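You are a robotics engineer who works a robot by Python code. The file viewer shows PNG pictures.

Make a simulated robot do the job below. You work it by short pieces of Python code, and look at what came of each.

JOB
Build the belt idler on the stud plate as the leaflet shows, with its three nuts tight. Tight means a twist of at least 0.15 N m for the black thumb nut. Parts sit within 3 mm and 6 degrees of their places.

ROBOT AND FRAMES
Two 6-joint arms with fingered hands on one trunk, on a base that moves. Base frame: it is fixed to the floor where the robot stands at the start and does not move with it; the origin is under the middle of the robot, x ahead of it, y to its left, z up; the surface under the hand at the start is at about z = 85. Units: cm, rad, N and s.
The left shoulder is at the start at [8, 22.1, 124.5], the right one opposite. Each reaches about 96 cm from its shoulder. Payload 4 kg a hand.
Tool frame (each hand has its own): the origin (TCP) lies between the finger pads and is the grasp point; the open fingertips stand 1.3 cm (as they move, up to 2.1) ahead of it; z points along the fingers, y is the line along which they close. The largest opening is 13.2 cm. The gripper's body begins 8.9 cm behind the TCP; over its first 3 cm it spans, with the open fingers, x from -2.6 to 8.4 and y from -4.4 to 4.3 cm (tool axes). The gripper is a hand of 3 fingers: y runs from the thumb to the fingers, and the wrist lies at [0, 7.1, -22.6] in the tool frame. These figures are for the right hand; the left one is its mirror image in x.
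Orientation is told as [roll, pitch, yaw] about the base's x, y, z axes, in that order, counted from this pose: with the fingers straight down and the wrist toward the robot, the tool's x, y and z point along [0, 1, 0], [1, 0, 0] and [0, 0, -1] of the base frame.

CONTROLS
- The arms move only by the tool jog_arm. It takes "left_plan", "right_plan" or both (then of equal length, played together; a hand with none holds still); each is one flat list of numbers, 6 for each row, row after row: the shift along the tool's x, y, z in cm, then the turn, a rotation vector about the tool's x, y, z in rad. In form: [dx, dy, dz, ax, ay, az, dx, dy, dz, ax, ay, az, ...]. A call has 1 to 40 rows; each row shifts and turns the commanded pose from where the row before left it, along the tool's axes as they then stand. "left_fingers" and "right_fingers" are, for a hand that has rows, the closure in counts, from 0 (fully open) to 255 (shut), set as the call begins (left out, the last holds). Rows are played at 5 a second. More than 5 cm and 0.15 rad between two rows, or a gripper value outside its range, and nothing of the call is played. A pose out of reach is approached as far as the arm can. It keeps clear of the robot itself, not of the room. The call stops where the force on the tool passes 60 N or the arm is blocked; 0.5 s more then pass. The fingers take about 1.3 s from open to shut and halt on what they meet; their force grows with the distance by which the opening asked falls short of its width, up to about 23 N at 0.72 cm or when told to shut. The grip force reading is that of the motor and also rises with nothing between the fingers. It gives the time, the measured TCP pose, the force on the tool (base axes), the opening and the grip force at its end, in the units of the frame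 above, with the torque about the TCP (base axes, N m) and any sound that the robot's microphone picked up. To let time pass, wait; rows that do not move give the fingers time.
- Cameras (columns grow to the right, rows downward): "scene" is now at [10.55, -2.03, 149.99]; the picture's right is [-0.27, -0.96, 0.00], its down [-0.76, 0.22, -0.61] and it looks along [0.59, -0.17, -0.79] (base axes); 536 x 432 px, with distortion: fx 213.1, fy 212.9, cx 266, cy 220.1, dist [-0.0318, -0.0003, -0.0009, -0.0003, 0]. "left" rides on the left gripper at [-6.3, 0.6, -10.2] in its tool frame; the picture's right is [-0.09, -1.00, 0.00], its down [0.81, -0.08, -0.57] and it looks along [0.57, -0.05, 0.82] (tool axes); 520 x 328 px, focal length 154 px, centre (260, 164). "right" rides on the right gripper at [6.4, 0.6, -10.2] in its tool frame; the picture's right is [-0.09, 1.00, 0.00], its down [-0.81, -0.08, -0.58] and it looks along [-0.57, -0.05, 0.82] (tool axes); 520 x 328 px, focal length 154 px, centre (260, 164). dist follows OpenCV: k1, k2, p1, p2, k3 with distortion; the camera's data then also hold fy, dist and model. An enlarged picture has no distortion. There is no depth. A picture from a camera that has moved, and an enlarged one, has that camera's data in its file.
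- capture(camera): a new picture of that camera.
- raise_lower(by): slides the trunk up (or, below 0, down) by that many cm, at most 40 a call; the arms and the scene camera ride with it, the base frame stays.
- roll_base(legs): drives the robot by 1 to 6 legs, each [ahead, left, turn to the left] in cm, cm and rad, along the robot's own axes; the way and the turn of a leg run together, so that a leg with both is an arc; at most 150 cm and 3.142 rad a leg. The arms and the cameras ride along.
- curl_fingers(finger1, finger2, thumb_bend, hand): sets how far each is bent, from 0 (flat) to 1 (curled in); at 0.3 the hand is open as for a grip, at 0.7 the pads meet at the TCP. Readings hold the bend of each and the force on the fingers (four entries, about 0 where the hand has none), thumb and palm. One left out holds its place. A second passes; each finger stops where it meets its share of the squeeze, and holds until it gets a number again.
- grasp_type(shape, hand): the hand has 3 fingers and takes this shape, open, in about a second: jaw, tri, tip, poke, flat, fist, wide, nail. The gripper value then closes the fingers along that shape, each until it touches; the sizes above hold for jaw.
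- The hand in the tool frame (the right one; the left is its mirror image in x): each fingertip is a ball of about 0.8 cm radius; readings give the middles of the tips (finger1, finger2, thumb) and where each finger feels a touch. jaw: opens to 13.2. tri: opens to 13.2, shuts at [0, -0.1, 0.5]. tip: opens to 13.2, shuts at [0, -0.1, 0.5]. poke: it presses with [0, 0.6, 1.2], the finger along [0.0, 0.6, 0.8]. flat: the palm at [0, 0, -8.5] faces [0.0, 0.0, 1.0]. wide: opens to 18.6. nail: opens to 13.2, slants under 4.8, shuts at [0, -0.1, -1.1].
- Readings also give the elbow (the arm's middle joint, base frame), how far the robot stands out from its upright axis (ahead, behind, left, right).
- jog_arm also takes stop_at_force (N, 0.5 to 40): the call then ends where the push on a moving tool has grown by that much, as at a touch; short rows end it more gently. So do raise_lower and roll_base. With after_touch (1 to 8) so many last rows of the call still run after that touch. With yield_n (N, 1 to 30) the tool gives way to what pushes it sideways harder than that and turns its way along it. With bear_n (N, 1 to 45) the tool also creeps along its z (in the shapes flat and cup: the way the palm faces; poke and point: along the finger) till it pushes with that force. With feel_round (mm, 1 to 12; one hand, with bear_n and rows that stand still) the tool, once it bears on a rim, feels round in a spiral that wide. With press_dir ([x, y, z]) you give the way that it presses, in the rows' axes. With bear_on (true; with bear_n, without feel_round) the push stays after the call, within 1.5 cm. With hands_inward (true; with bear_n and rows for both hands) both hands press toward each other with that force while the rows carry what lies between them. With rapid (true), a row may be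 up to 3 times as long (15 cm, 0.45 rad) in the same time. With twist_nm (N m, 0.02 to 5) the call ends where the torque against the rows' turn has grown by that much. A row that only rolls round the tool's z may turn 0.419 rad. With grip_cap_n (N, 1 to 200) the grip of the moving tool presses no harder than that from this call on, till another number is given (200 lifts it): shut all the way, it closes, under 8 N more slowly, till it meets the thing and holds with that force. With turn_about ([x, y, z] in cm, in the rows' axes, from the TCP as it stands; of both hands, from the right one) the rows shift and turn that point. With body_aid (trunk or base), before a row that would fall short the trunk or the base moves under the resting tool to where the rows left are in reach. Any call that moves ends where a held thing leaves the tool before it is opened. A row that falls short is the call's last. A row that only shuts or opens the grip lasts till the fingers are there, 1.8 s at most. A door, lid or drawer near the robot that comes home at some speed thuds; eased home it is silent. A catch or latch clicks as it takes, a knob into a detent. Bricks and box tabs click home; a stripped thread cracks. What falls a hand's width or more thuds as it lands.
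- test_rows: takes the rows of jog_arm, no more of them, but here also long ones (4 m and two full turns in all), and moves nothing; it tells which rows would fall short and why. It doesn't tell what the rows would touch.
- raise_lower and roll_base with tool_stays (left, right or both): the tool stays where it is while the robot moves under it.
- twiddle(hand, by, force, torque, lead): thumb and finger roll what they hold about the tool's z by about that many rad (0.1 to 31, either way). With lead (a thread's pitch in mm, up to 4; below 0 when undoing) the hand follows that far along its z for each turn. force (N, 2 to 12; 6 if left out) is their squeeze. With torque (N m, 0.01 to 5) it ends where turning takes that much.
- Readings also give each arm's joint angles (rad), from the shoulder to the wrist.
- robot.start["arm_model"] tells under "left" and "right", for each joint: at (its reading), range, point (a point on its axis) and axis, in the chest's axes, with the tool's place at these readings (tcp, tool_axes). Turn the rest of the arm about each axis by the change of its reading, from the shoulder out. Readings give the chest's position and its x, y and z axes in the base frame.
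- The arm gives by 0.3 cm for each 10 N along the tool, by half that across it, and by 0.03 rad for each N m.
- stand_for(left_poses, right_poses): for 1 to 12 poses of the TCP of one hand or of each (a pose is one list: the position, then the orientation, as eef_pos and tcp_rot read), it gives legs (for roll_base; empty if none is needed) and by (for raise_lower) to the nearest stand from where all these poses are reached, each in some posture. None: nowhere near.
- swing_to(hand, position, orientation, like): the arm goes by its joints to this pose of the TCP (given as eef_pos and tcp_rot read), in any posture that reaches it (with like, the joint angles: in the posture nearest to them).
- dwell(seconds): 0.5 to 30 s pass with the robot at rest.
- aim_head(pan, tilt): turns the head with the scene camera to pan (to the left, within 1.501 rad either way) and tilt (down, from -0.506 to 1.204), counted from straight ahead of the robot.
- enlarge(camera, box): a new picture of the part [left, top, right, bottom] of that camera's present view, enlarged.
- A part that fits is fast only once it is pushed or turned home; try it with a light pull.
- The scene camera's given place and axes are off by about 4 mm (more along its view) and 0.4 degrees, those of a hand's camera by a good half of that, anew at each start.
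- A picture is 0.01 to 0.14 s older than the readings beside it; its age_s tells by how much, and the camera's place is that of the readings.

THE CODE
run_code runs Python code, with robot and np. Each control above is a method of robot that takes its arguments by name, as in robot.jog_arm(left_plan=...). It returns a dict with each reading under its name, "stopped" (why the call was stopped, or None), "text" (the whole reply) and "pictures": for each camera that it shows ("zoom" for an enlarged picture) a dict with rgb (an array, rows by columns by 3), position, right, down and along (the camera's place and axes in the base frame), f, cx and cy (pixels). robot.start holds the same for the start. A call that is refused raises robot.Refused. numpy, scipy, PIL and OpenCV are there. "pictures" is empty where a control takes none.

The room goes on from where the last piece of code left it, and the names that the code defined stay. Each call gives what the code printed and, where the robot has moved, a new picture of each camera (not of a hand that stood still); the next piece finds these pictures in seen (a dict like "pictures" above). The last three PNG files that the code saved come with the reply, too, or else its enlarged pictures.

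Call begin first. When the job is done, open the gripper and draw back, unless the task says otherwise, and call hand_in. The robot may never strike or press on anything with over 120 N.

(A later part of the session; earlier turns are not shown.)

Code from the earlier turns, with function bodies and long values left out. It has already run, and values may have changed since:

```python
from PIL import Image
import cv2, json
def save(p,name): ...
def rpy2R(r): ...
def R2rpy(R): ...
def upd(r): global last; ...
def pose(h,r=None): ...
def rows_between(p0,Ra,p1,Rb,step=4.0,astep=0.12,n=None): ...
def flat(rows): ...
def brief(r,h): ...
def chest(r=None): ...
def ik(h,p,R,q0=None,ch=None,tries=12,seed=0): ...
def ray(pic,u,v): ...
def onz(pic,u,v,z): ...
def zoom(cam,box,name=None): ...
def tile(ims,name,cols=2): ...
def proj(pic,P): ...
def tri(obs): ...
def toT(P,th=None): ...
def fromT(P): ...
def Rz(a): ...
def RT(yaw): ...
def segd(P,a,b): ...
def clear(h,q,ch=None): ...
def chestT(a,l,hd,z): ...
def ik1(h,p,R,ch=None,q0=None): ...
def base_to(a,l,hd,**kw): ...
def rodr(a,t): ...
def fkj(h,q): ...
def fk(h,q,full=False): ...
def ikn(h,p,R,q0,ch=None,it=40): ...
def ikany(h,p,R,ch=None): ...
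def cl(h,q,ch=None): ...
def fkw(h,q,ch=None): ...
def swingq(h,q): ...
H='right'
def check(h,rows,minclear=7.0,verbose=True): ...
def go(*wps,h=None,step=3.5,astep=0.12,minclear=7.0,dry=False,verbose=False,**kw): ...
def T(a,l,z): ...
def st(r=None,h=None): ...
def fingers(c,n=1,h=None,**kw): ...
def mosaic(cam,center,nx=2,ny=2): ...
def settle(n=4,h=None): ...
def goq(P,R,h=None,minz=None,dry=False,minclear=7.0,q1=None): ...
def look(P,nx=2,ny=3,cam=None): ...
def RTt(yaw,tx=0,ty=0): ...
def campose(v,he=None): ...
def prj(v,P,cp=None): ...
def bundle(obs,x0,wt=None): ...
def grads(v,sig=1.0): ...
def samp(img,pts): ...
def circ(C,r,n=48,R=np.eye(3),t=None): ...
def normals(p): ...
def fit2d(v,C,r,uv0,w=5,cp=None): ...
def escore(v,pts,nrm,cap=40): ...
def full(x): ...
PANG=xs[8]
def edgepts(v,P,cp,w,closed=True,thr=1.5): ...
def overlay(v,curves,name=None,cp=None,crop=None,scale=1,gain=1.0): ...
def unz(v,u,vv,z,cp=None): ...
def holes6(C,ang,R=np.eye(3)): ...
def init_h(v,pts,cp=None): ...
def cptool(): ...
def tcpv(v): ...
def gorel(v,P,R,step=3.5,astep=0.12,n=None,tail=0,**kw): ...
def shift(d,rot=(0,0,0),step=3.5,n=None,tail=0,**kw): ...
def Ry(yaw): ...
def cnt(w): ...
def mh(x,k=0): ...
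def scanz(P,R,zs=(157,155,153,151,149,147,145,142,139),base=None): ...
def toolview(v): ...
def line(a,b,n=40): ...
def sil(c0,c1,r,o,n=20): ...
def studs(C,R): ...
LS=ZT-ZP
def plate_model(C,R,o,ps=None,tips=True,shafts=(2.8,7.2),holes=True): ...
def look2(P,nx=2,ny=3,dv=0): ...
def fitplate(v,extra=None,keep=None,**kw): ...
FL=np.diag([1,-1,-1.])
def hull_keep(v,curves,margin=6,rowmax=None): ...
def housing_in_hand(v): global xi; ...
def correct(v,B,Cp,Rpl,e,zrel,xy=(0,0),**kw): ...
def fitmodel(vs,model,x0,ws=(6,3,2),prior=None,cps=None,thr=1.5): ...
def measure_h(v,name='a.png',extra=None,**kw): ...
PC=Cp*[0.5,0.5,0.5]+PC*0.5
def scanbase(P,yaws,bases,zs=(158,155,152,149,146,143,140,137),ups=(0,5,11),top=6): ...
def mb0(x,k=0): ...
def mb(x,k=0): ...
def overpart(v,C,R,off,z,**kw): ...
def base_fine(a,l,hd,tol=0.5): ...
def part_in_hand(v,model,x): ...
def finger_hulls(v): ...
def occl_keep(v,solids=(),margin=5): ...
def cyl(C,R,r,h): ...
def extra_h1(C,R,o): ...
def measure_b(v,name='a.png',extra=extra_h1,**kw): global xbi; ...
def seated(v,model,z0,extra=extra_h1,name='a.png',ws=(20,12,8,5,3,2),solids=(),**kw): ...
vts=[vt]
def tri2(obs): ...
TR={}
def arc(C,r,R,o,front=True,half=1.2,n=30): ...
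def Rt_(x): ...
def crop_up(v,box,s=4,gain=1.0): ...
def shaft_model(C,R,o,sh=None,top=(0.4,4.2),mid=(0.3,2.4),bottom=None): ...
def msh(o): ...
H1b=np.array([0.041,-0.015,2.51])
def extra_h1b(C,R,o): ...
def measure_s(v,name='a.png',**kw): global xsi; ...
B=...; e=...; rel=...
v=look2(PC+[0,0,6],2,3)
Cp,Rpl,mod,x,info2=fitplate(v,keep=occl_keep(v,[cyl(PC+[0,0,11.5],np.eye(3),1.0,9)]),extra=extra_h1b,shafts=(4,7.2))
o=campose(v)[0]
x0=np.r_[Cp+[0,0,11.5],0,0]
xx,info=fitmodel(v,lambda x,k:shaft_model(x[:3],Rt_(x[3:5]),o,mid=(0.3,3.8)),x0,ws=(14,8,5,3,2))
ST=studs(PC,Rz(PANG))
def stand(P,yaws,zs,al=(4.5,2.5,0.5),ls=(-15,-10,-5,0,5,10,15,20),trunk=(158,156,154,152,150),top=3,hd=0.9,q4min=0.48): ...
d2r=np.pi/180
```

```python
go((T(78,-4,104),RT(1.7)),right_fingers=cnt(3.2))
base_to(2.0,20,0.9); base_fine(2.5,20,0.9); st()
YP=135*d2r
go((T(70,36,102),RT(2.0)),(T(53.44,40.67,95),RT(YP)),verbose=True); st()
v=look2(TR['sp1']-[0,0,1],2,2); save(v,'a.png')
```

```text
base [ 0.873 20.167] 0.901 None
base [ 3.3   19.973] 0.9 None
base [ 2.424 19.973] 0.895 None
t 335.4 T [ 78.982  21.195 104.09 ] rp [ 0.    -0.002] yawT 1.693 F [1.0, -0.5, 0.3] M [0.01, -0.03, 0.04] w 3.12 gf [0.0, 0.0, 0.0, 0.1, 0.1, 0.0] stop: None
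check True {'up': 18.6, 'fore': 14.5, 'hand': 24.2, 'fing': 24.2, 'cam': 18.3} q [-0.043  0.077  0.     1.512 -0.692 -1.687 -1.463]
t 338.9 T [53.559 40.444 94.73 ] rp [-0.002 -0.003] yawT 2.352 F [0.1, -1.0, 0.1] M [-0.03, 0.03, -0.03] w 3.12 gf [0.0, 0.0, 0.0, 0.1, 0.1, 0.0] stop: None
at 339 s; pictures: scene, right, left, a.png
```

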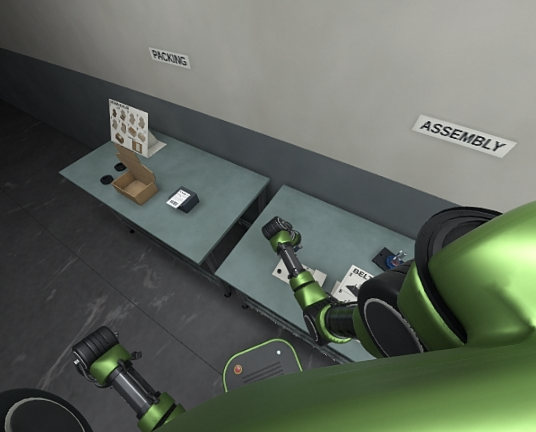

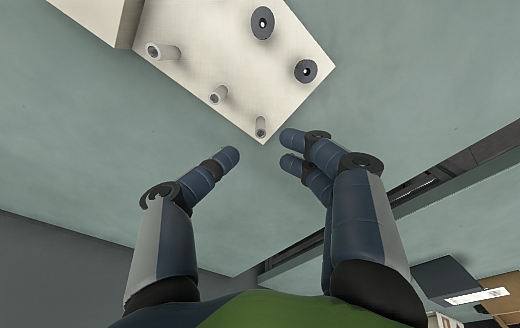

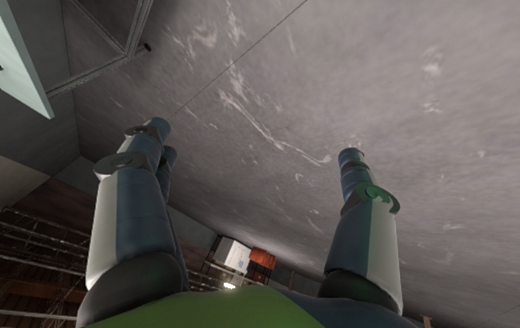

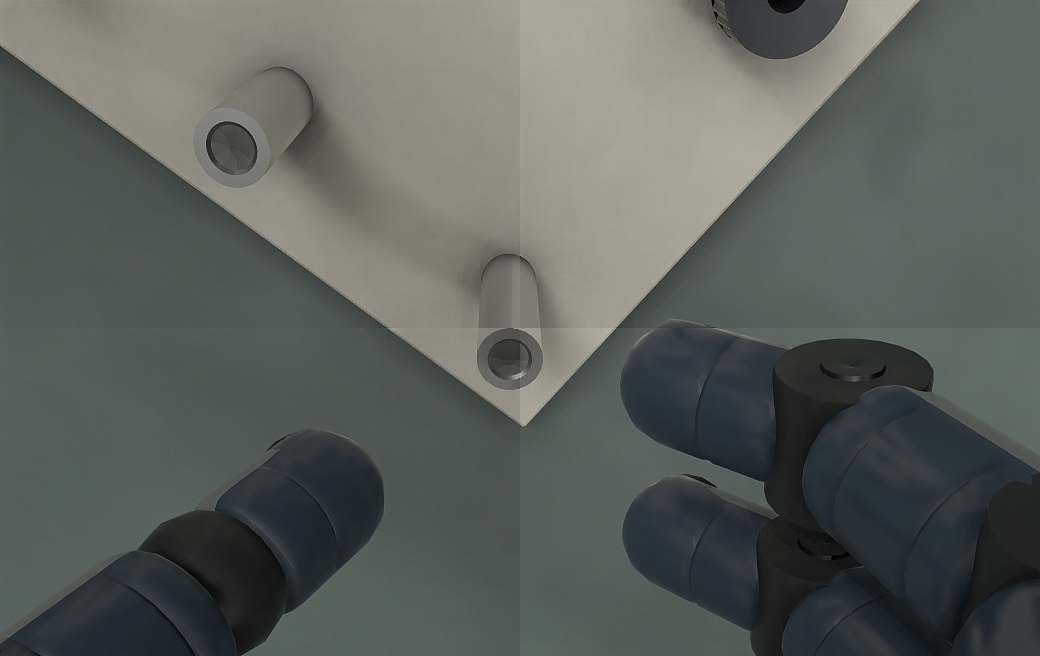

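```python
SP=np.array([0.6,0.385,4.1])
def spacer_model(C,R,o,sp=None,s0=0.2):
    ro,ri,L=SP if sp is None else sp; Z=R[:,2]; C=np.asarray(C)
    return [(circ(C,ro,40,R),True),(circ(C,ri,32,R),True)]+sil(C-Z*s0,C-Z*(L-0.1),ro,o,30)+[arc(C-Z*L,ro,R,o,True,1.3)]
vv=[vts[0],vts[1],vts[2],v]; oo=[campose(a)[0] for a in vv]
x0=np.r_[TR['sp1'],SP,np.zeros(12)]
x,info=fitmodel(vv,lambda x,k:spacer_model(x[:3]+x[6+3*k:9+3*k],np.eye(3),oo[k],x[3:6]),x0,ws=(10,6,4,2),prior=(x0,np.r_[np.ones(6),np.ones(12)*0.02])); print(x,info)
SP=x[3:6].copy(); ZS=x[2]
tile([overlay(a,spacer_model(x[:3]+x[6+3*k:9+3*k],np.eye(3),oo[k]),crop=25,scale=3) for k,a in enumerate(vv)],'a.png',4)
def find_up(v,model,C,sz=0.03,ws=(14,8,5,3,2)):
    o=campose(v)[0]; C=np.array(C,float)
    x,info=fitmodel(v,lambda x,k:model(x,np.eye(3),o),C,ws=ws,prior=(C,np.array([1,1,sz]))); p,R=tcpv(v)
    print('found',toT(x),info,'in tool',R.T@(x-p)); return x
def topose(v,C,R,loc,**kw):
    """bring the tool so that point C lies at loc in the tool frame"""
    return gorel(v,np.array(C)-R@np.array(loc,float),R,**kw)
Cs=x[:3]+x[15:18]; RG=RTt(YP,-0.1)
topose(v,Cs,RG,(0.03,0.45,1.2),step=0.8); st()
v=look2(Cs-[0,0,1],2,2); Cs=find_up(v,spacer_model,Cs)
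topose(v,Cs,RG,(0.03,0.47,-0.45),step=0.3,stop_at_force=3); st()
v=look2(Cs-[0,0,1],2,2); Cs=find_up(v,spacer_model,Cs)
overlay(v,spacer_model(Cs,np.eye(3),campose(v)[0]),'b.png')
```

```text
[61.688 26.631 89.912  0.572  0.381  3.952 -0.024 -0.005  0.019  0.032  0.046 -0.016 -0.047  0.016 -0.003  0.039 -0.056 -0.   ] {'med': 0.19, 'inl': 0.95, 'n': 620}
t 340.8 T [54.116 40.19  91.21 ] rp [ 0.001 -0.099] yawT 2.356 F [-0.6, -0.1, -1.0] M [0.0, 0.04, -0.01] w 3.12 gf [0.1, 0.0, 0.1, 0.0, 0.1, 0.1] stop: None
found [53.625 40.602 89.75 ] {'med': 0.25, 'inl': 0.97, 'n': 154} in tool [0.14  0.486 1.353]
t 343.2 T [53.716 40.348 89.5  ] rp [ 0.003 -0.101] yawT 2.358 F [-0.4, 0.9, 0.2] M [-0.02, -0.01, 0.0] w 3.12 gf [0.0, 0.1, 0.0, 0.1, 0.0, 0.0] stop: None
found [53.491 40.718 89.828] {'med': 0.25, 'inl': 0.99, 'n': 156} in tool [ 0.036  0.355 -0.341]
at 344 s; pictures: scene, right, a.png, b.png
```

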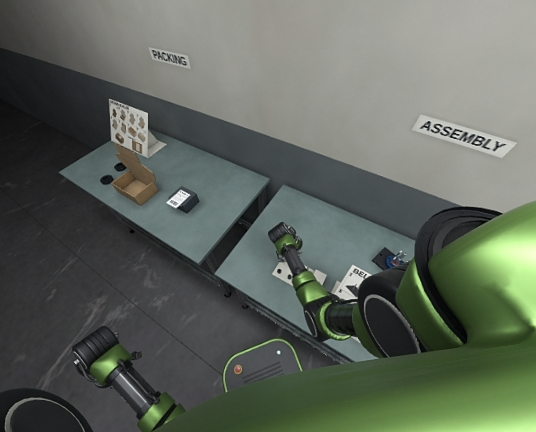

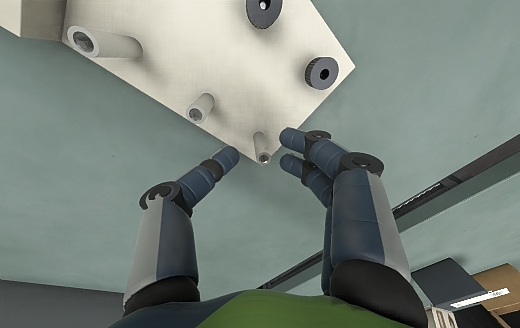

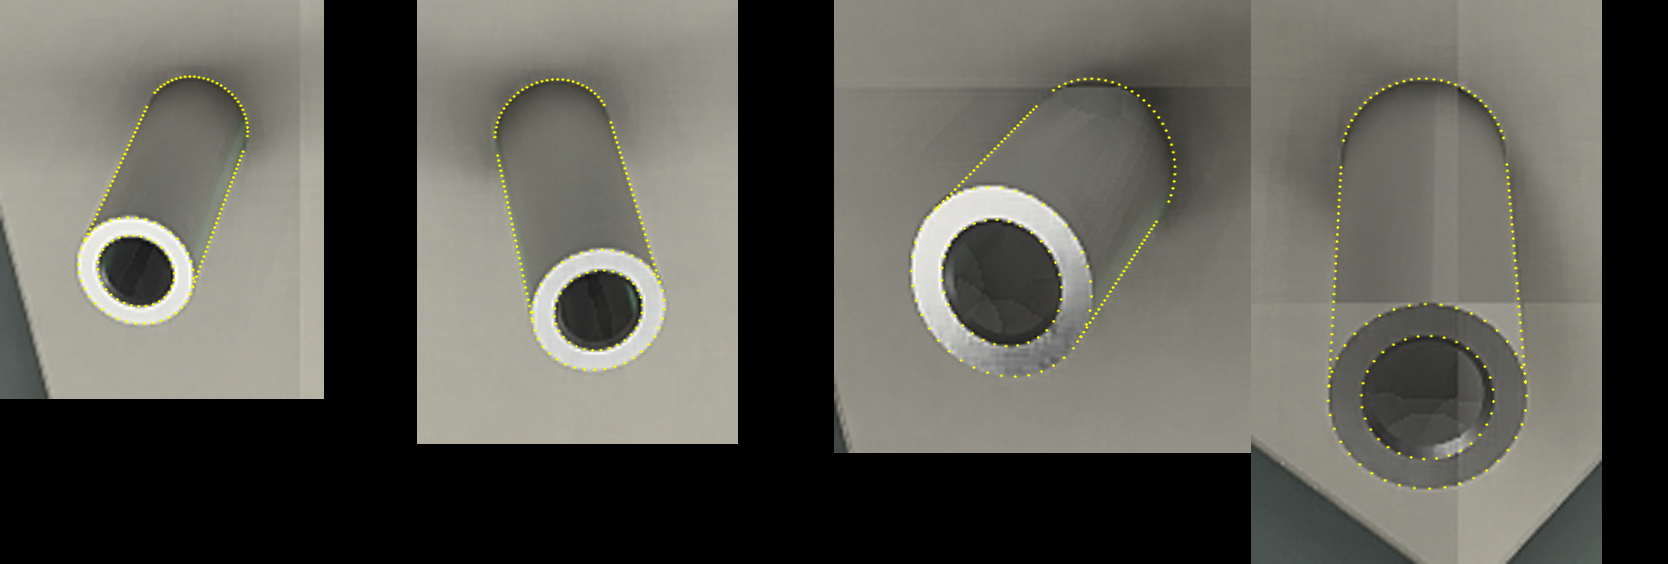

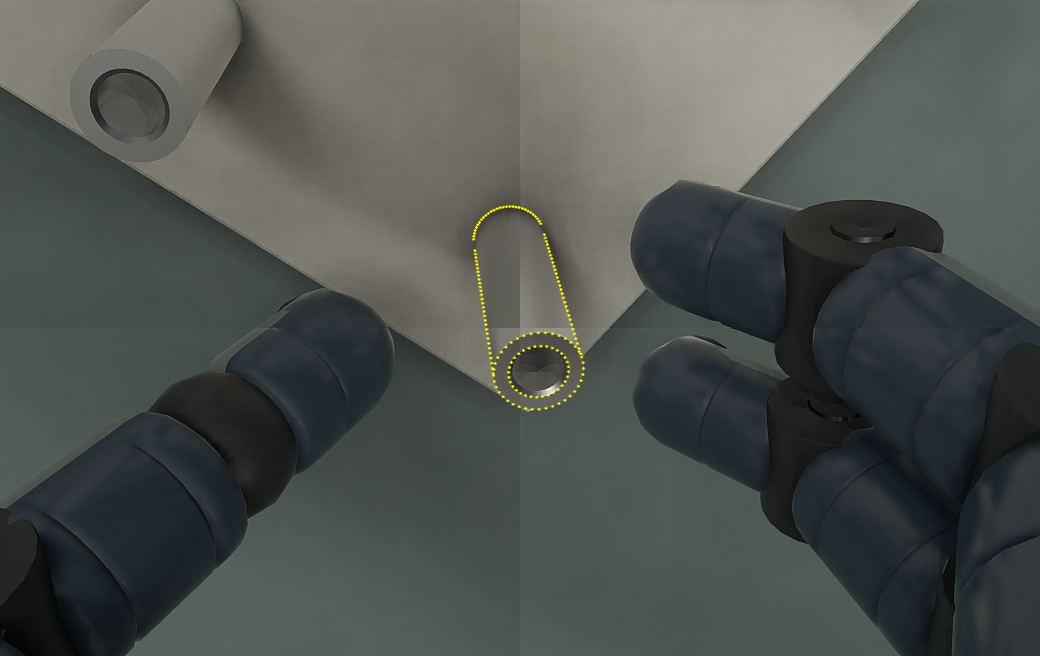

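```python
r=upd(robot.jog_arm(right_plan=[0,-0.08,0.05,0,0,0,0,0,0,0,0,0])); st()
r=fingers(255,grip_cap_n=4.5); 
for k in range(2):
    r=upd(robot.dwell(seconds=1.0)); st(); print(r['right_fingertips'],r.get('right_touch'))
vs0=look2(Cs-[0,0,1],2,2); save(vs0,'a.png')
```

```text
t 344.5 T [53.874 40.377 89.38 ] rp [ 0.    -0.102] yawT 2.357 F [-0.4, 0.4, 0.2] M [-0.03, -0.01, 0.01] w 3.12 gf [0.0, 0.0, 0.1, 0.1, 0.1, 0.1] stop: None
t 347.3 T [53.917 40.409 89.44 ] rp [ 0.    -0.102] yawT 2.357 F [1.0, 0.2, 0.1] M [-0.04, 0.02, 0.01] w 0.0 gf [2.9, 2.4, 0.0, 0.1, 3.5, 0.0] stop: None
[[1.15, 0.85, 0.45], [-1.26, 0.32, 0.52], [-0.03, -0.89, 0.43]] [[0.64, 0.55, 0.48], [-0.46, 0.45, 0.35], [0.09, -0.14, 0.51]]
t 348.3 T [53.917 40.409 89.44 ] rp [ 0.    -0.102] yawT 2.357 F [0.3, -0.1, 0.3] M [-0.03, 0.01, -0.01] w 0.0 gf [2.9, 2.5, 0.0, 0.0, 3.4, 0.0] stop: None
[[1.15, 0.85, 0.45], [-1.26, 0.32, 0.52], [-0.03, -0.89, 0.43]] [[0.61, 0.69, 0.51], [-0.42, 0.36, 0.39], [0.03, -0.1, 0.54]]
at 349 s; pictures: scene, right, a.png
```

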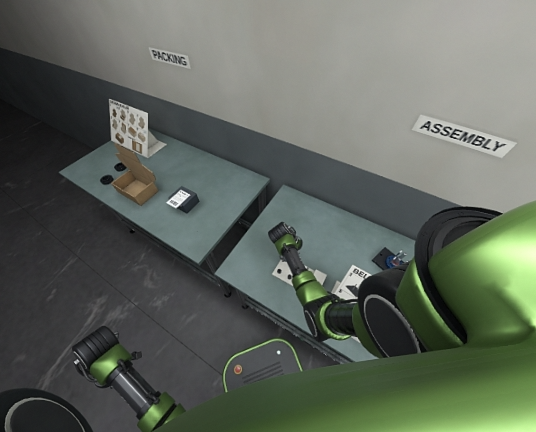

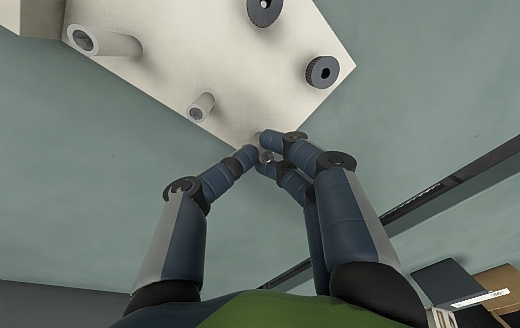

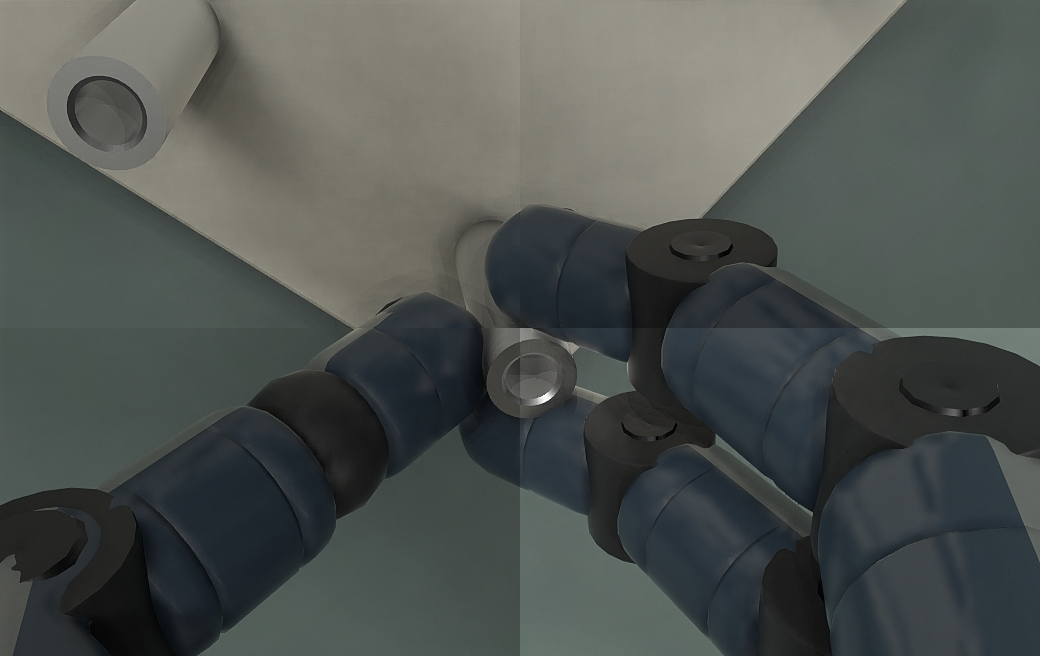

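```python
for c in (240,245,249):
    fingers(cnt(2.4)); r=fingers(c,grip_cap_n=6); r=upd(robot.dwell(seconds=1.5)); print(c,r['right_gripper_width'],r['right_finger forces'],r['right_fingertips'],r.get('right_touch'))
vs0=look2(Cs-[0,0,1],2,2); save(vs0,'a.png')
```

```text
240 0.9 [0.0, 0.0, 0.0, 0.0, 0.0, 0.1] [[1.18, 1.26, 0.48], [-1.27, 1.25, 0.46], [-0.07, -1.21, 0.44]] None
245 0.54 [0.0, 0.1, 0.0, 0.1, 0.0, 0.1] [[1.22, 0.98, 0.55], [-1.12, 1.04, 0.5], [-0.02, -1.24, 0.41]] None
249 0.36 [1.1, 1.2, 0.0, 0.1, 1.4, 0.0] [[1.22, 1.0, 0.49], [-1.13, 0.73, 0.44], [-0.03, -0.95, 0.28]] [[0.54, 0.73, 0.34], [-0.46, 0.57, 0.47], [0.15, -0.1, 0.4]]
at 361 s; pictures: scene, right, a.png
```

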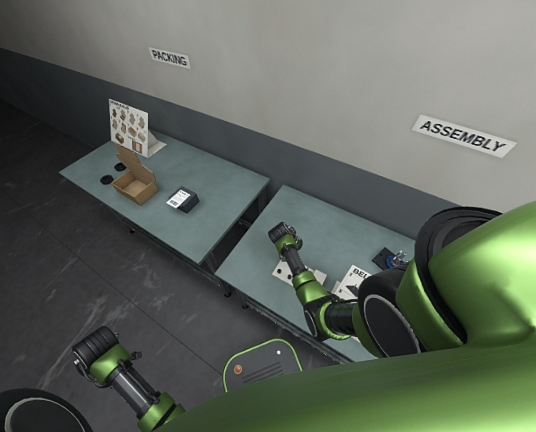

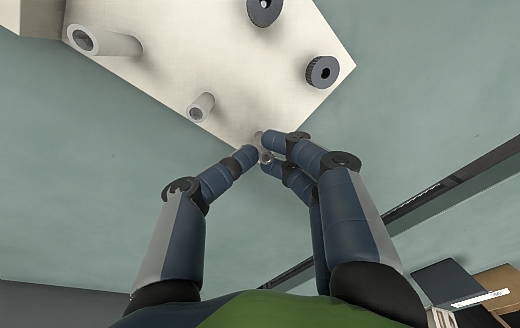

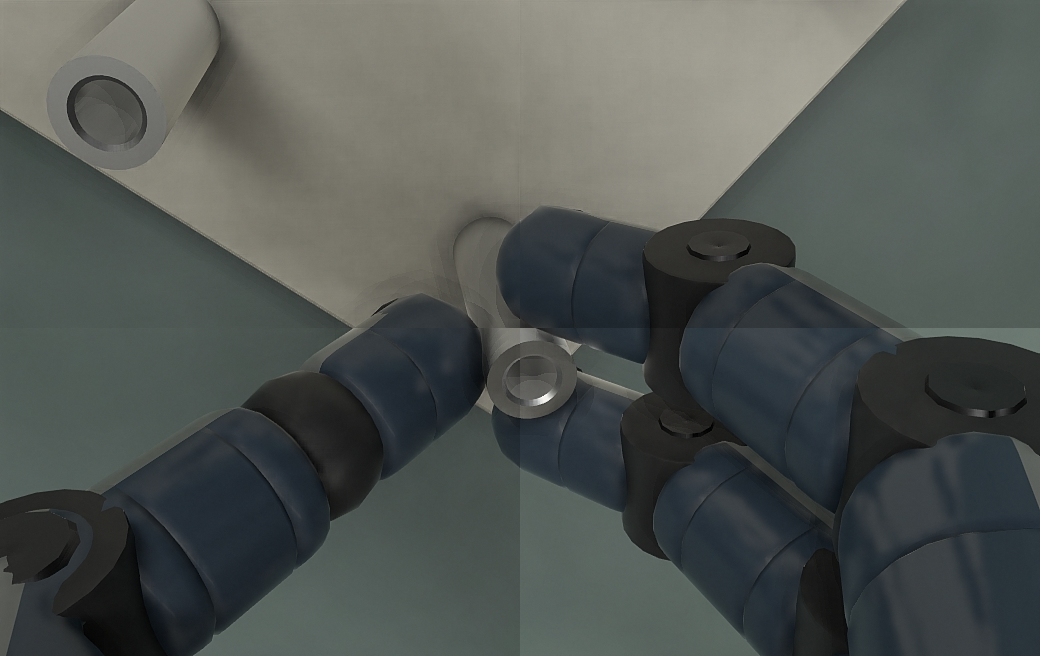

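```python
fingers(cnt(2.4)); r=upd(robot.jog_arm(right_plan=[0.07,0.03,0,0,0,0,0,0,0,0,0,0]))
r=fingers(251,grip_cap_n=6); r=upd(robot.dwell(seconds=1.5)); print(r['right_gripper_width'],r['right_finger forces'],r['right_fingertips'],r.get('right_touch'))
vs0=look2(Cs-[0,0,1],2,2)
r=shift([0,0,3.0],step=0.2,stop_at_force=3); st(); print(r['right_fingertips'],r.get('right_touch'))
vs1=look2(pose(H)[0]-[0,0,1],2,2); 
tile([vs0['rgb'][100:560,260:780],vs1['rgb'][100:560,260:780]],'a.png')
```

```text
0.0 [4.0, 2.4, 0.0, 0.1, 3.6, 0.1] [[1.2, 0.9, 0.52], [-1.19, 0.29, 0.46], [-0.06, -0.73, 0.36]] [[0.66, 0.69, 0.46], [-0.53, 0.63, 0.18], [-0.01, 0.02, 0.51]]
t 369.4 T [53.784 40.448 92.36 ] rp [ 0.    -0.102] yawT 2.357 F [0.3, -0.3, -0.3] M [-0.01, -0.02, 0.0] w 0.0 gf [3.9, 2.5, 0.0, 0.0, 3.0, 0.0] stop: None
[[1.2, 0.9, 0.52], [-1.19, 0.29, 0.46], [-0.06, -0.73, 0.36]] [[0.58, 0.7, 0.34], [-0.46, 0.56, 0.31], [-0.12, 0.05, 0.41]]
at 370 s; pictures: scene, right, a.png
```

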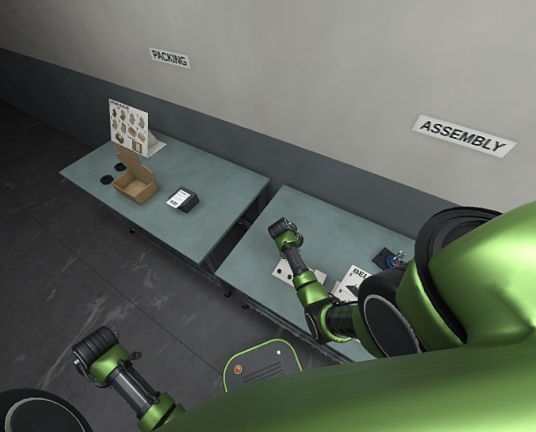

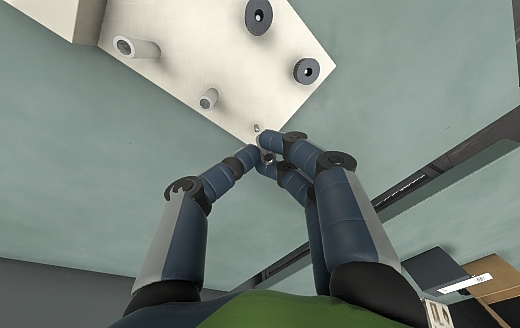

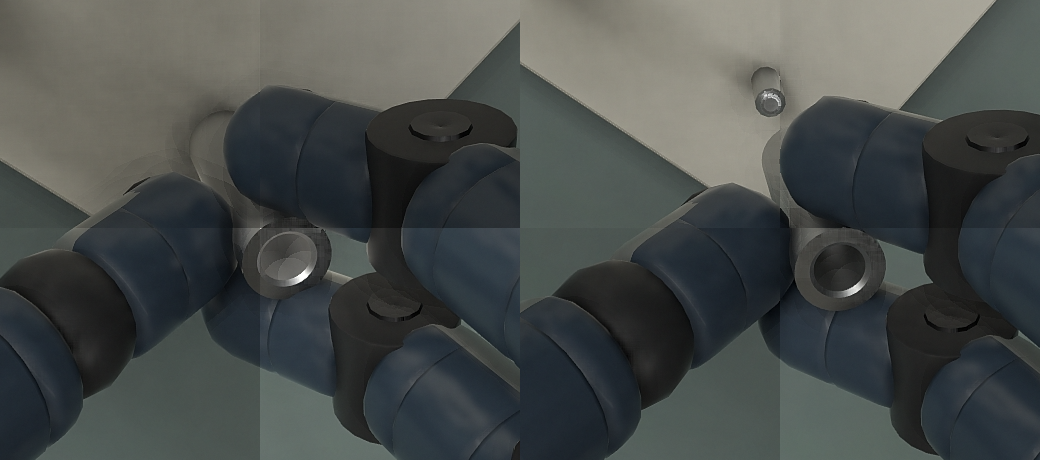

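```python
def spacer_held(C,R,o):
    ro,ri,L=SP; Z=R[:,2]; C=np.asarray(C); d=R.T@(o-(C-Z*L)); a=np.arctan2(d[1],d[0])
    s=sil(C-Z*2.9,C-Z*(L-0.1),ro,o,14)
    return [(circ(C,ro,40,R),True),(circ(C,ri,32,R),True),s[1],(circ(C-Z*L,ro,R=R,t=a+np.linspace(0.55,1.4,16)),False)]
cp=toolview(vs1); o=cp[0]
ims=[]
for a in (vs0,vs1):
    x,info=fitmodel(a,lambda x,k:spacer_held(x[:3],Rt_(x[3:5]),o),[0.05,-0.6,0.45,0.1 if a is vs0 else 0.03,0],ws=(12,8,5,3,2),cps=cp); print(x,info)
    ims.append(overlay(a,spacer_held(x[:3],Rt_(x[3:5]),o),cp=cp,crop=40,scale=3,gain=1.3))
r=upd(robot.dwell(seconds=8)); print(r['right_finger forces'],r['right_fingertips'],r.get('right_touch'))
a=look2(pose(H)[0]-[0,0,1],2,2)
x,info=fitmodel(a,lambda x,k:spacer_held(x[:3],Rt_(x[3:5]),o),x,ws=(12,8,5,3,2),cps=cp); print(x,info)
ims.append(overlay(a,spacer_held(x[:3],Rt_(x[3:5]),o),cp=cp,crop=40,scale=3,gain=1.3))
tile(ims,'a.png',3)
```

```text
[ 0.133 -0.583  0.525  0.154  0.064] {'med': 0.36, 'inl': 0.83, 'n': 58}
[ 0.199 -0.72   0.533  0.05   0.055] {'med': 0.47, 'inl': 0.81, 'n': 90}
[3.9, 2.6, 0.1, 0.1, 2.9, 0.0] [[1.2, 0.9, 0.52], [-1.19, 0.29, 0.46], [-0.06, -0.73, 0.36]] [[0.65, 0.66, 0.27], [-0.46, 0.54, 0.26], [-0.16, -0.05, 0.42]]
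[ 0.204 -0.72   0.541  0.049  0.053] {'med': 0.45, 'inl': 0.87, 'n': 91}
at 378 s; pictures: scene, a.png
```

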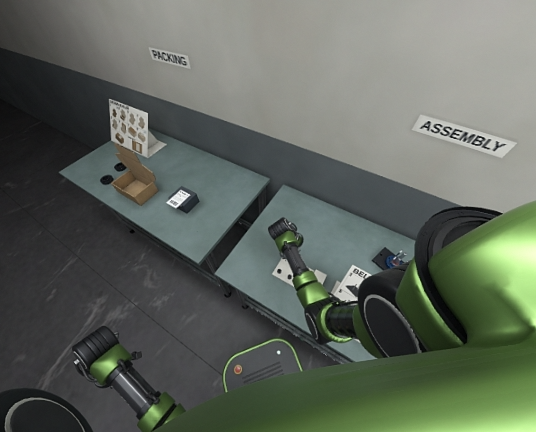

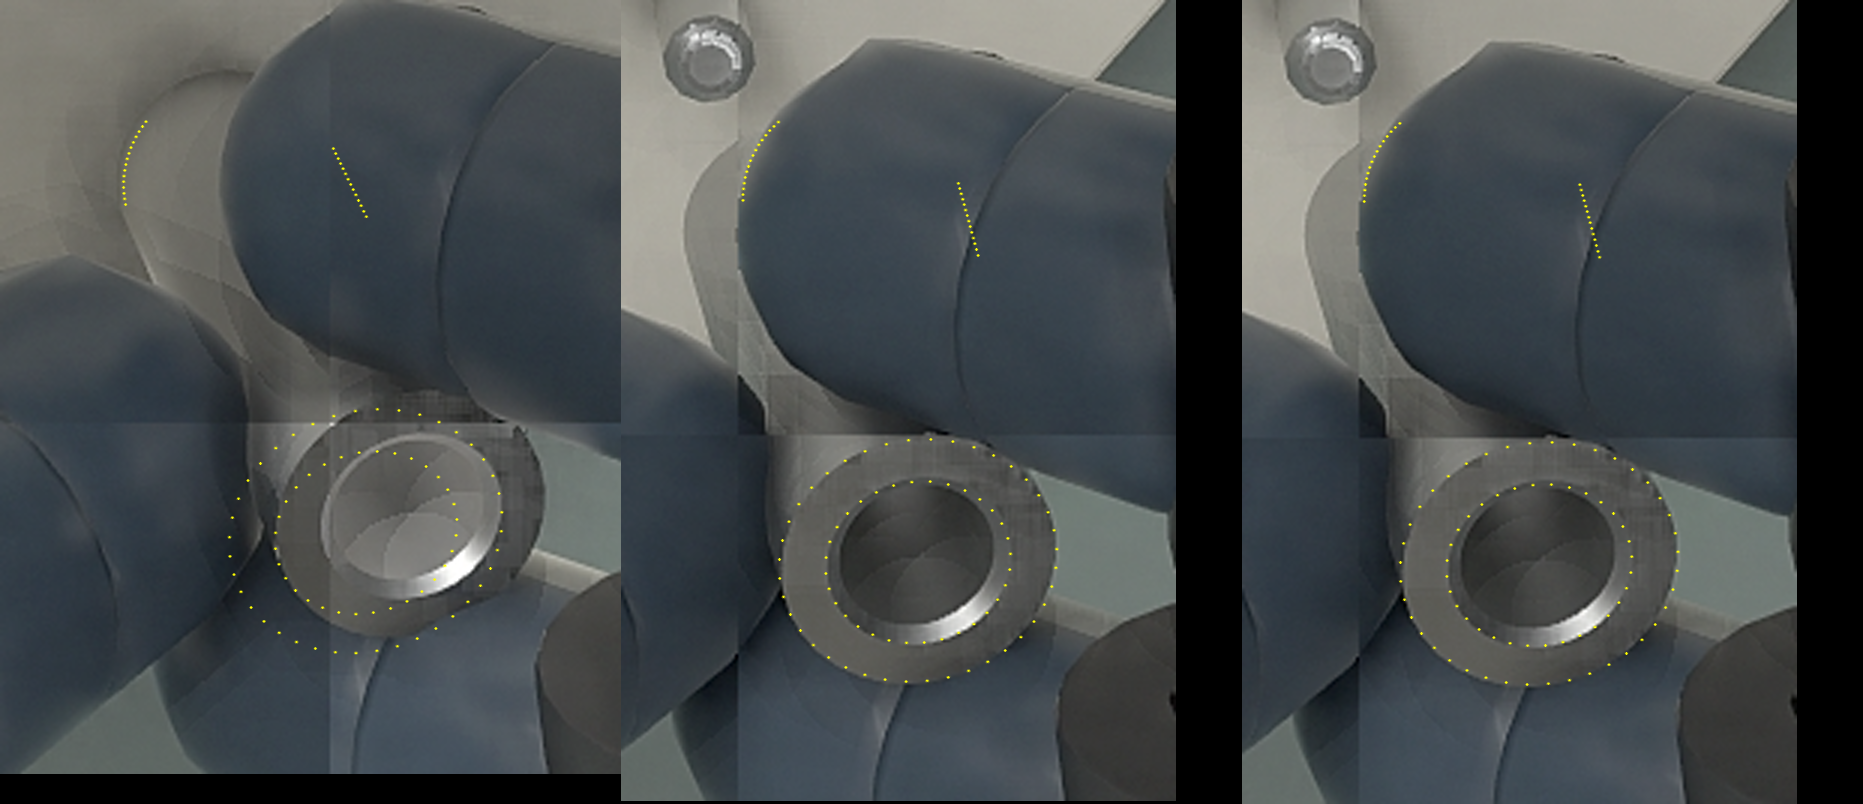

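```python
def spacer_held(C,R,o,a0=0.75,s0=2.3):
    ro,ri,L=SP; Z=R[:,2]; C=np.asarray(C); d=R.T@(o-(C-Z*L)); a=np.arctan2(d[1],d[0])
    s=sil(C-Z*s0,C-Z*(L-0.1),ro,o,20)
    return [(circ(C,ro,40,R),True),(circ(C,ri,32,R),True),s[0],(circ(C-Z*L,ro,R=R,t=a+np.linspace(a0,1.5,30)),False)]
xpi,info=fitmodel(a,lambda x,k:spacer_held(x[:3],Rt_(x[3:5]),o),[0.2,-0.72,0.54,0.12,0.1],ws=(5,3,2),cps=cp,thr=0.8); print(xpi,info)
overlay(a,spacer_held(xpi[:3],Rt_(xpi[3:5]),o),'a.png',cp=cp,crop=40,scale=4,gain=1.3)
```

```text
[ 0.197 -0.725  0.521  0.137  0.092] {'med': 0.22, 'inl': 0.95, 'n': 119}
at 378 s; pictures: a.png
```

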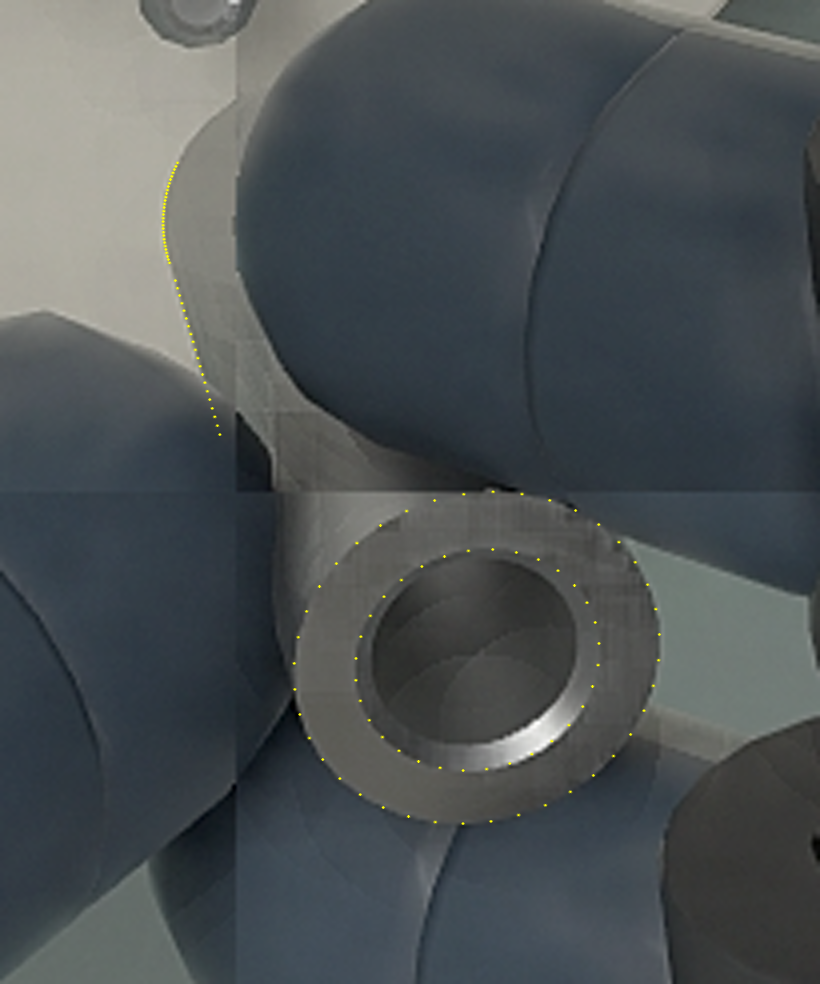

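```python
def spacer_held(C,R,o,a0=0.42,s0=2.7):
    ro,ri,L=SP; Z=R[:,2]; C=np.asarray(C); d=R.T@(o-(C-Z*L)); a=np.arctan2(d[1],d[0])
    s=sil(C-Z*s0,C-Z*(L-0.1),ro,o,20)
    return [(circ(C,ro,40,R),True),(circ(C,ri,32,R),True),s[0],(circ(C-Z*L,ro,R=R,t=a+np.linspace(a0,1.5,30)),False)]
xpi,info=fitmodel(a,lambda x,k:spacer_held(x[:3],Rt_(x[3:5]),o),xpi,ws=(3,2),cps=cp,thr=0.8); print(xpi,info)
def hold_pose(x,L,Bt,yaw):
    """tool pose that puts the held part (pose x in the upright tool frame) upright with its foot at Bt"""
    Rp_=FL@Rt_(x[3:5]); Bl=FL@x[:3]-L*Rp_[:,2]
    R=RT(yaw)@FL@Rp_.T
    return np.array(Bt)-R@Bl,R
KS=1; YS=65*d2r
shift([0,0,4],step=1)
P1,R1=hold_pose(xpi,SP[2],T(70,30,97),1.9); P2,R2=hold_pose(xpi,SP[2],ST[KS]+T(0,6,LS+2.5),YS+0.2); P3,R3=hold_pose(xpi,SP[2],ST[KS]+[0,0,LS+1.2],YS)
go((P1,R1),(P2,R2),(P3,R3),step=2.0,verbose=True); st()
SHT=np.array([0.04,-0.01,11.5])
def measure_p(v,k,held,x,L,rad,extra=extra_h1b,name='a.png',solids=None,ws=(4,3,2),**kw):
    cp=toolview(v); x,info=fitmodel(v,lambda x,k_:held(x[:3],Rt_(x[3:5]),cp[0]),x,ws=ws,cps=cp,thr=0.8,prior=(np.array(x),np.array([.05,.05,.05,.02,.02])))
    p,R=tcpv(v); C=p+R@FL@x[:3]; Rb=R@FL@Rt_(x[3:5])
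    sol=[cyl(C,Rb,rad,L),cyl(PC+SHT*[0,0,1],np.eye(3),0.9,4.6),cyl(PC+[0,0,7.0],np.eye(3),1.1,4.5)]+(solids or [])
    Cp,Rpl,mod,xx,info2=fitplate(v,keep=occl_keep(v,sol),extra=extra,**kw)
    S=studs(np.zeros(3),np.eye(3))[k] if k is not None else np.zeros(3)
    B=C-L*Rb[:,2]; rel=Rpl.T@(B-Cp); z=Rpl.T@Rb[:,2]; e=np.array([-z[1],z[0],0])
    print('hand',x,info,'plate',xx,info2); print('foot from stud axis',rel-S,'tilt',e,'| shaft in tool',((Cp+Rpl@[0,0,np.clip((p-Cp)[2],0,11)]-p)@R)[:2])
    ov=overlay(v,mod+held(C,Rb,campose(v)[0]),None,gain=1.3)
    if name: Image.fromarray(ov).save(name)
    return x,B,Cp,Rpl,rel-S,e,S
v=look2(pose(H)[0],2,3,-22); xpi,B,Cp,Rpl,rel,e,S=measure_p(v,KS,spacer_held,xpi,SP[2],0.6,shafts=(4,7.2))
```

```text
[ 0.196 -0.724  0.52   0.137  0.092] {'med': 0.24, 'inl': 0.96, 'n': 119}
check True {'up': 17.2, 'fore': 10.4, 'hand': 19.8, 'fing': 19.8, 'cam': 13.5} q [ 1.136  0.552  0.     1.004 -0.54  -1.738 -1.446]
t 386.3 T [ 76.508  -3.332 100.35 ] rp [ 0.087 -0.131] yawT 1.128 F [-0.5, 0.3, -0.1] M [0.04, -0.02, -0.01] w 0.0 gf [3.6, 2.6, 0.1, 0.1, 2.6, 0.0] stop: None
hand [ 0.209 -0.731  0.568  0.136  0.087] {'med': 0.24, 'inl': 0.89, 'n': 103} plate [-0.063 -0.143  0.067 -0.     0.     0.001] {'med': 0.23, 'inl': 0.92, 'n': 344}
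foot from stud axis [ 0.002  0.024 10.439] tilt [-0.002 -0.007  0.   ] | shaft in tool [-2.857 -1.021]
at 387 s; pictures: scene, right, a.png
```

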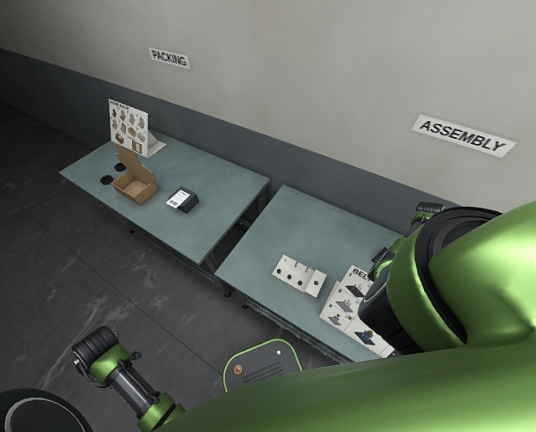

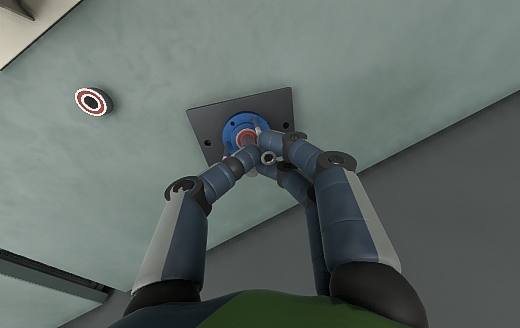

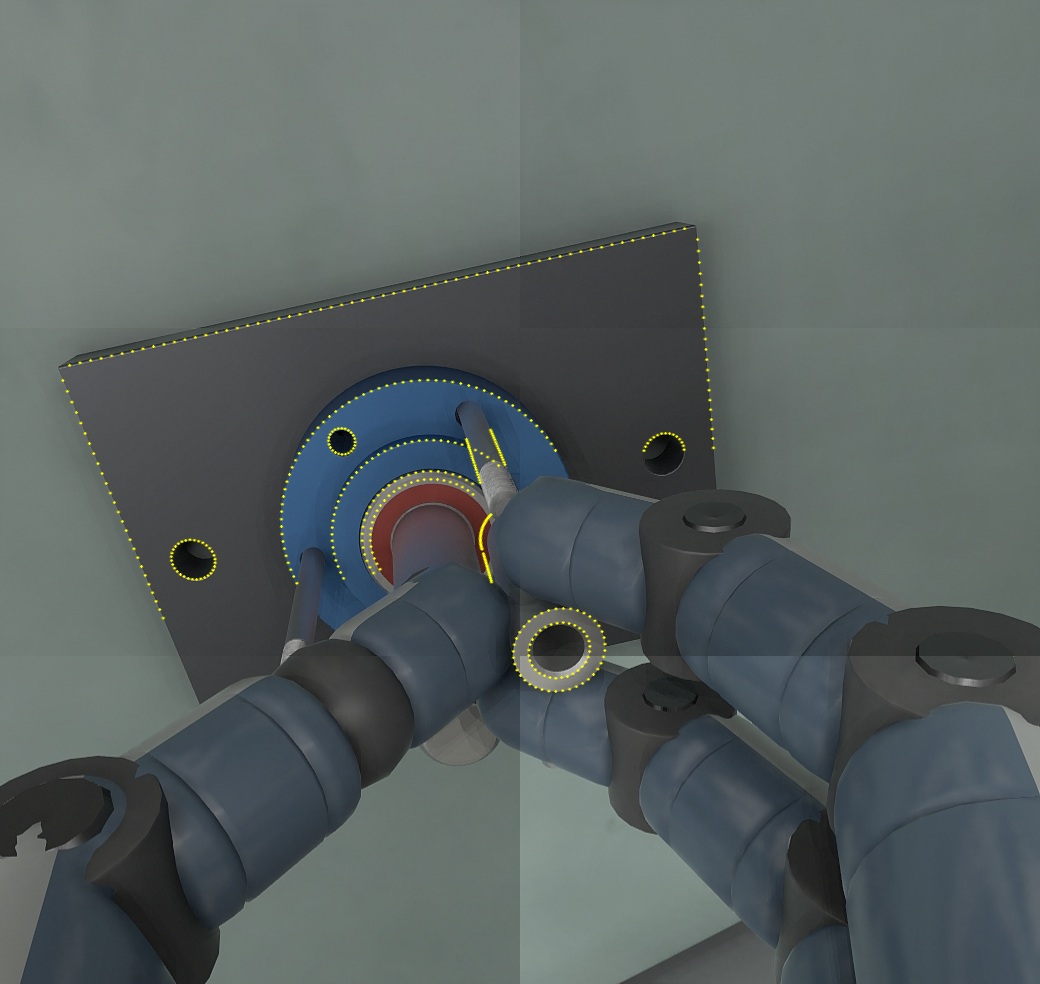

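```python
r=correct(v,B,Cp,Rpl,e*0,LS+0.3,xy=S[:2],step=0.2,stop_at_force=2); st()
v=look2(pose(H)[0],2,3,-22); xpi,B,Cp,Rpl,rel,e,S=measure_p(v,KS,spacer_held,xpi,SP[2],0.6,shafts=(4,7.2))
if np.hypot(*rel[:2])>0.12:
    r=correct(v,B,Cp,Rpl,e*0,LS+0.2,xy=S[:2]+rel[:2]*0.2,step=0.1,stop_at_force=2); st()
    v=look2(pose(H)[0],2,3,-22); xpi,B,Cp,Rpl,rel,e,S=measure_p(v,KS,spacer_held,xpi,SP[2],0.6,shafts=(4,7.2))
if np.hypot(*rel[:2])<0.13:
    r=correct(v,B,Cp,Rpl,e*0,LS-1.0,xy=S[:2]+rel[:2]*0.2,step=0.08,stop_at_force=2); st()
    v=look2(pose(H)[0],2,3,-22); xpi,B,Cp,Rpl,rel,e,S=measure_p(v,KS,spacer_held,xpi,SP[2],0.6,shafts=(4,7.2)); st()
```

```text
t 388.8 T [76.528 -3.245 99.53 ] rp [ 0.089 -0.129] yawT 1.132 F [-0.5, 0.1, 0.5] M [0.03, 0.01, -0.03] w 0.0 gf [3.6, 2.7, 0.1, 0.0, 2.6, 0.0] stop: None
hand [ 0.249 -0.731  0.634  0.116  0.053] {'med': 0.27, 'inl': 0.92, 'n': 114} plate [-0.078 -0.06   0.063  0.001 -0.     0.   ] {'med': 0.27, 'inl': 0.91, 'n': 314}
foot from stud axis [-0.208 -0.223  9.549] tilt [-0.034  0.017  0.   ] | shaft in tool [-2.87  -1.007]
t 390.7 T [76.537 -3.408 99.19 ] rp [ 0.091 -0.129] yawT 1.129 F [-0.3, 0.0, -0.4] M [-0.02, 0.0, -0.02] w 0.0 gf [3.6, 2.6, 0.0, 0.0, 2.7, 0.0] stop: None
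hand [ 0.254 -0.731  0.642  0.114  0.051] {'med': 0.27, 'inl': 0.93, 'n': 107} plate [-0.025  0.002  0.004  0.     0.     0.003] {'med': 0.26, 'inl': 0.91, 'n': 316}
foot from stud axis [-0.071 -0.126  9.307] tilt [-0.036  0.017  0.   ] | shaft in tool [-2.727 -0.847]
at 391 s; pictures: scene, right, a.png
```

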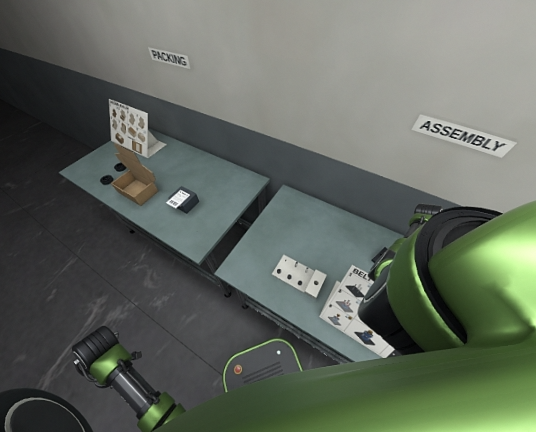

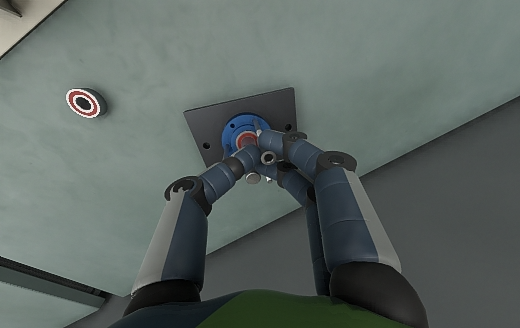

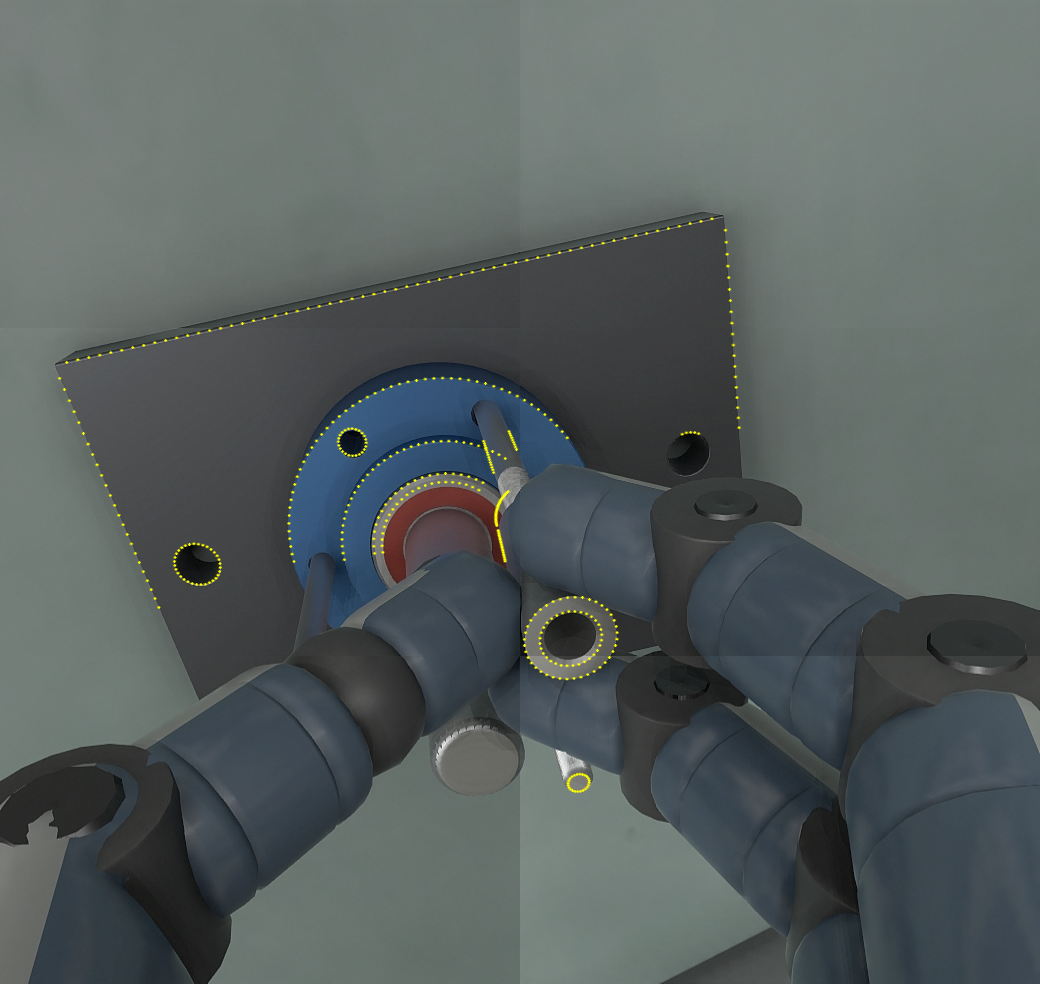

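```python
def tcrop(v,u0,v0,w,h,s=4,gain=1.3):
    """crop in fixed camera coordinates: u0,v0 from the optical centre in enlarged pixels"""
    M=np.array([[s,0,-s*(v['cx']+u0)],[0,s,-s*(v['cy']+v0)]],float)
    im=cv2.warpAffine(v['rgb'],M,(w*s,h*s),flags=cv2.INTER_CUBIC)
    return (np.clip(im/255.,0,1)**(1/gain)*255).astype(np.uint8)
print(prj(v,[xpi[:3]],toolview(v))-[v['cx'],v['cy']])
tile([tcrop(a,-50,-230,160,250),tcrop(v,-50,-230,160,250)],'a.png')
```

```text
[[ 52.708 -34.099]]
at 391 s; pictures: a.png
```

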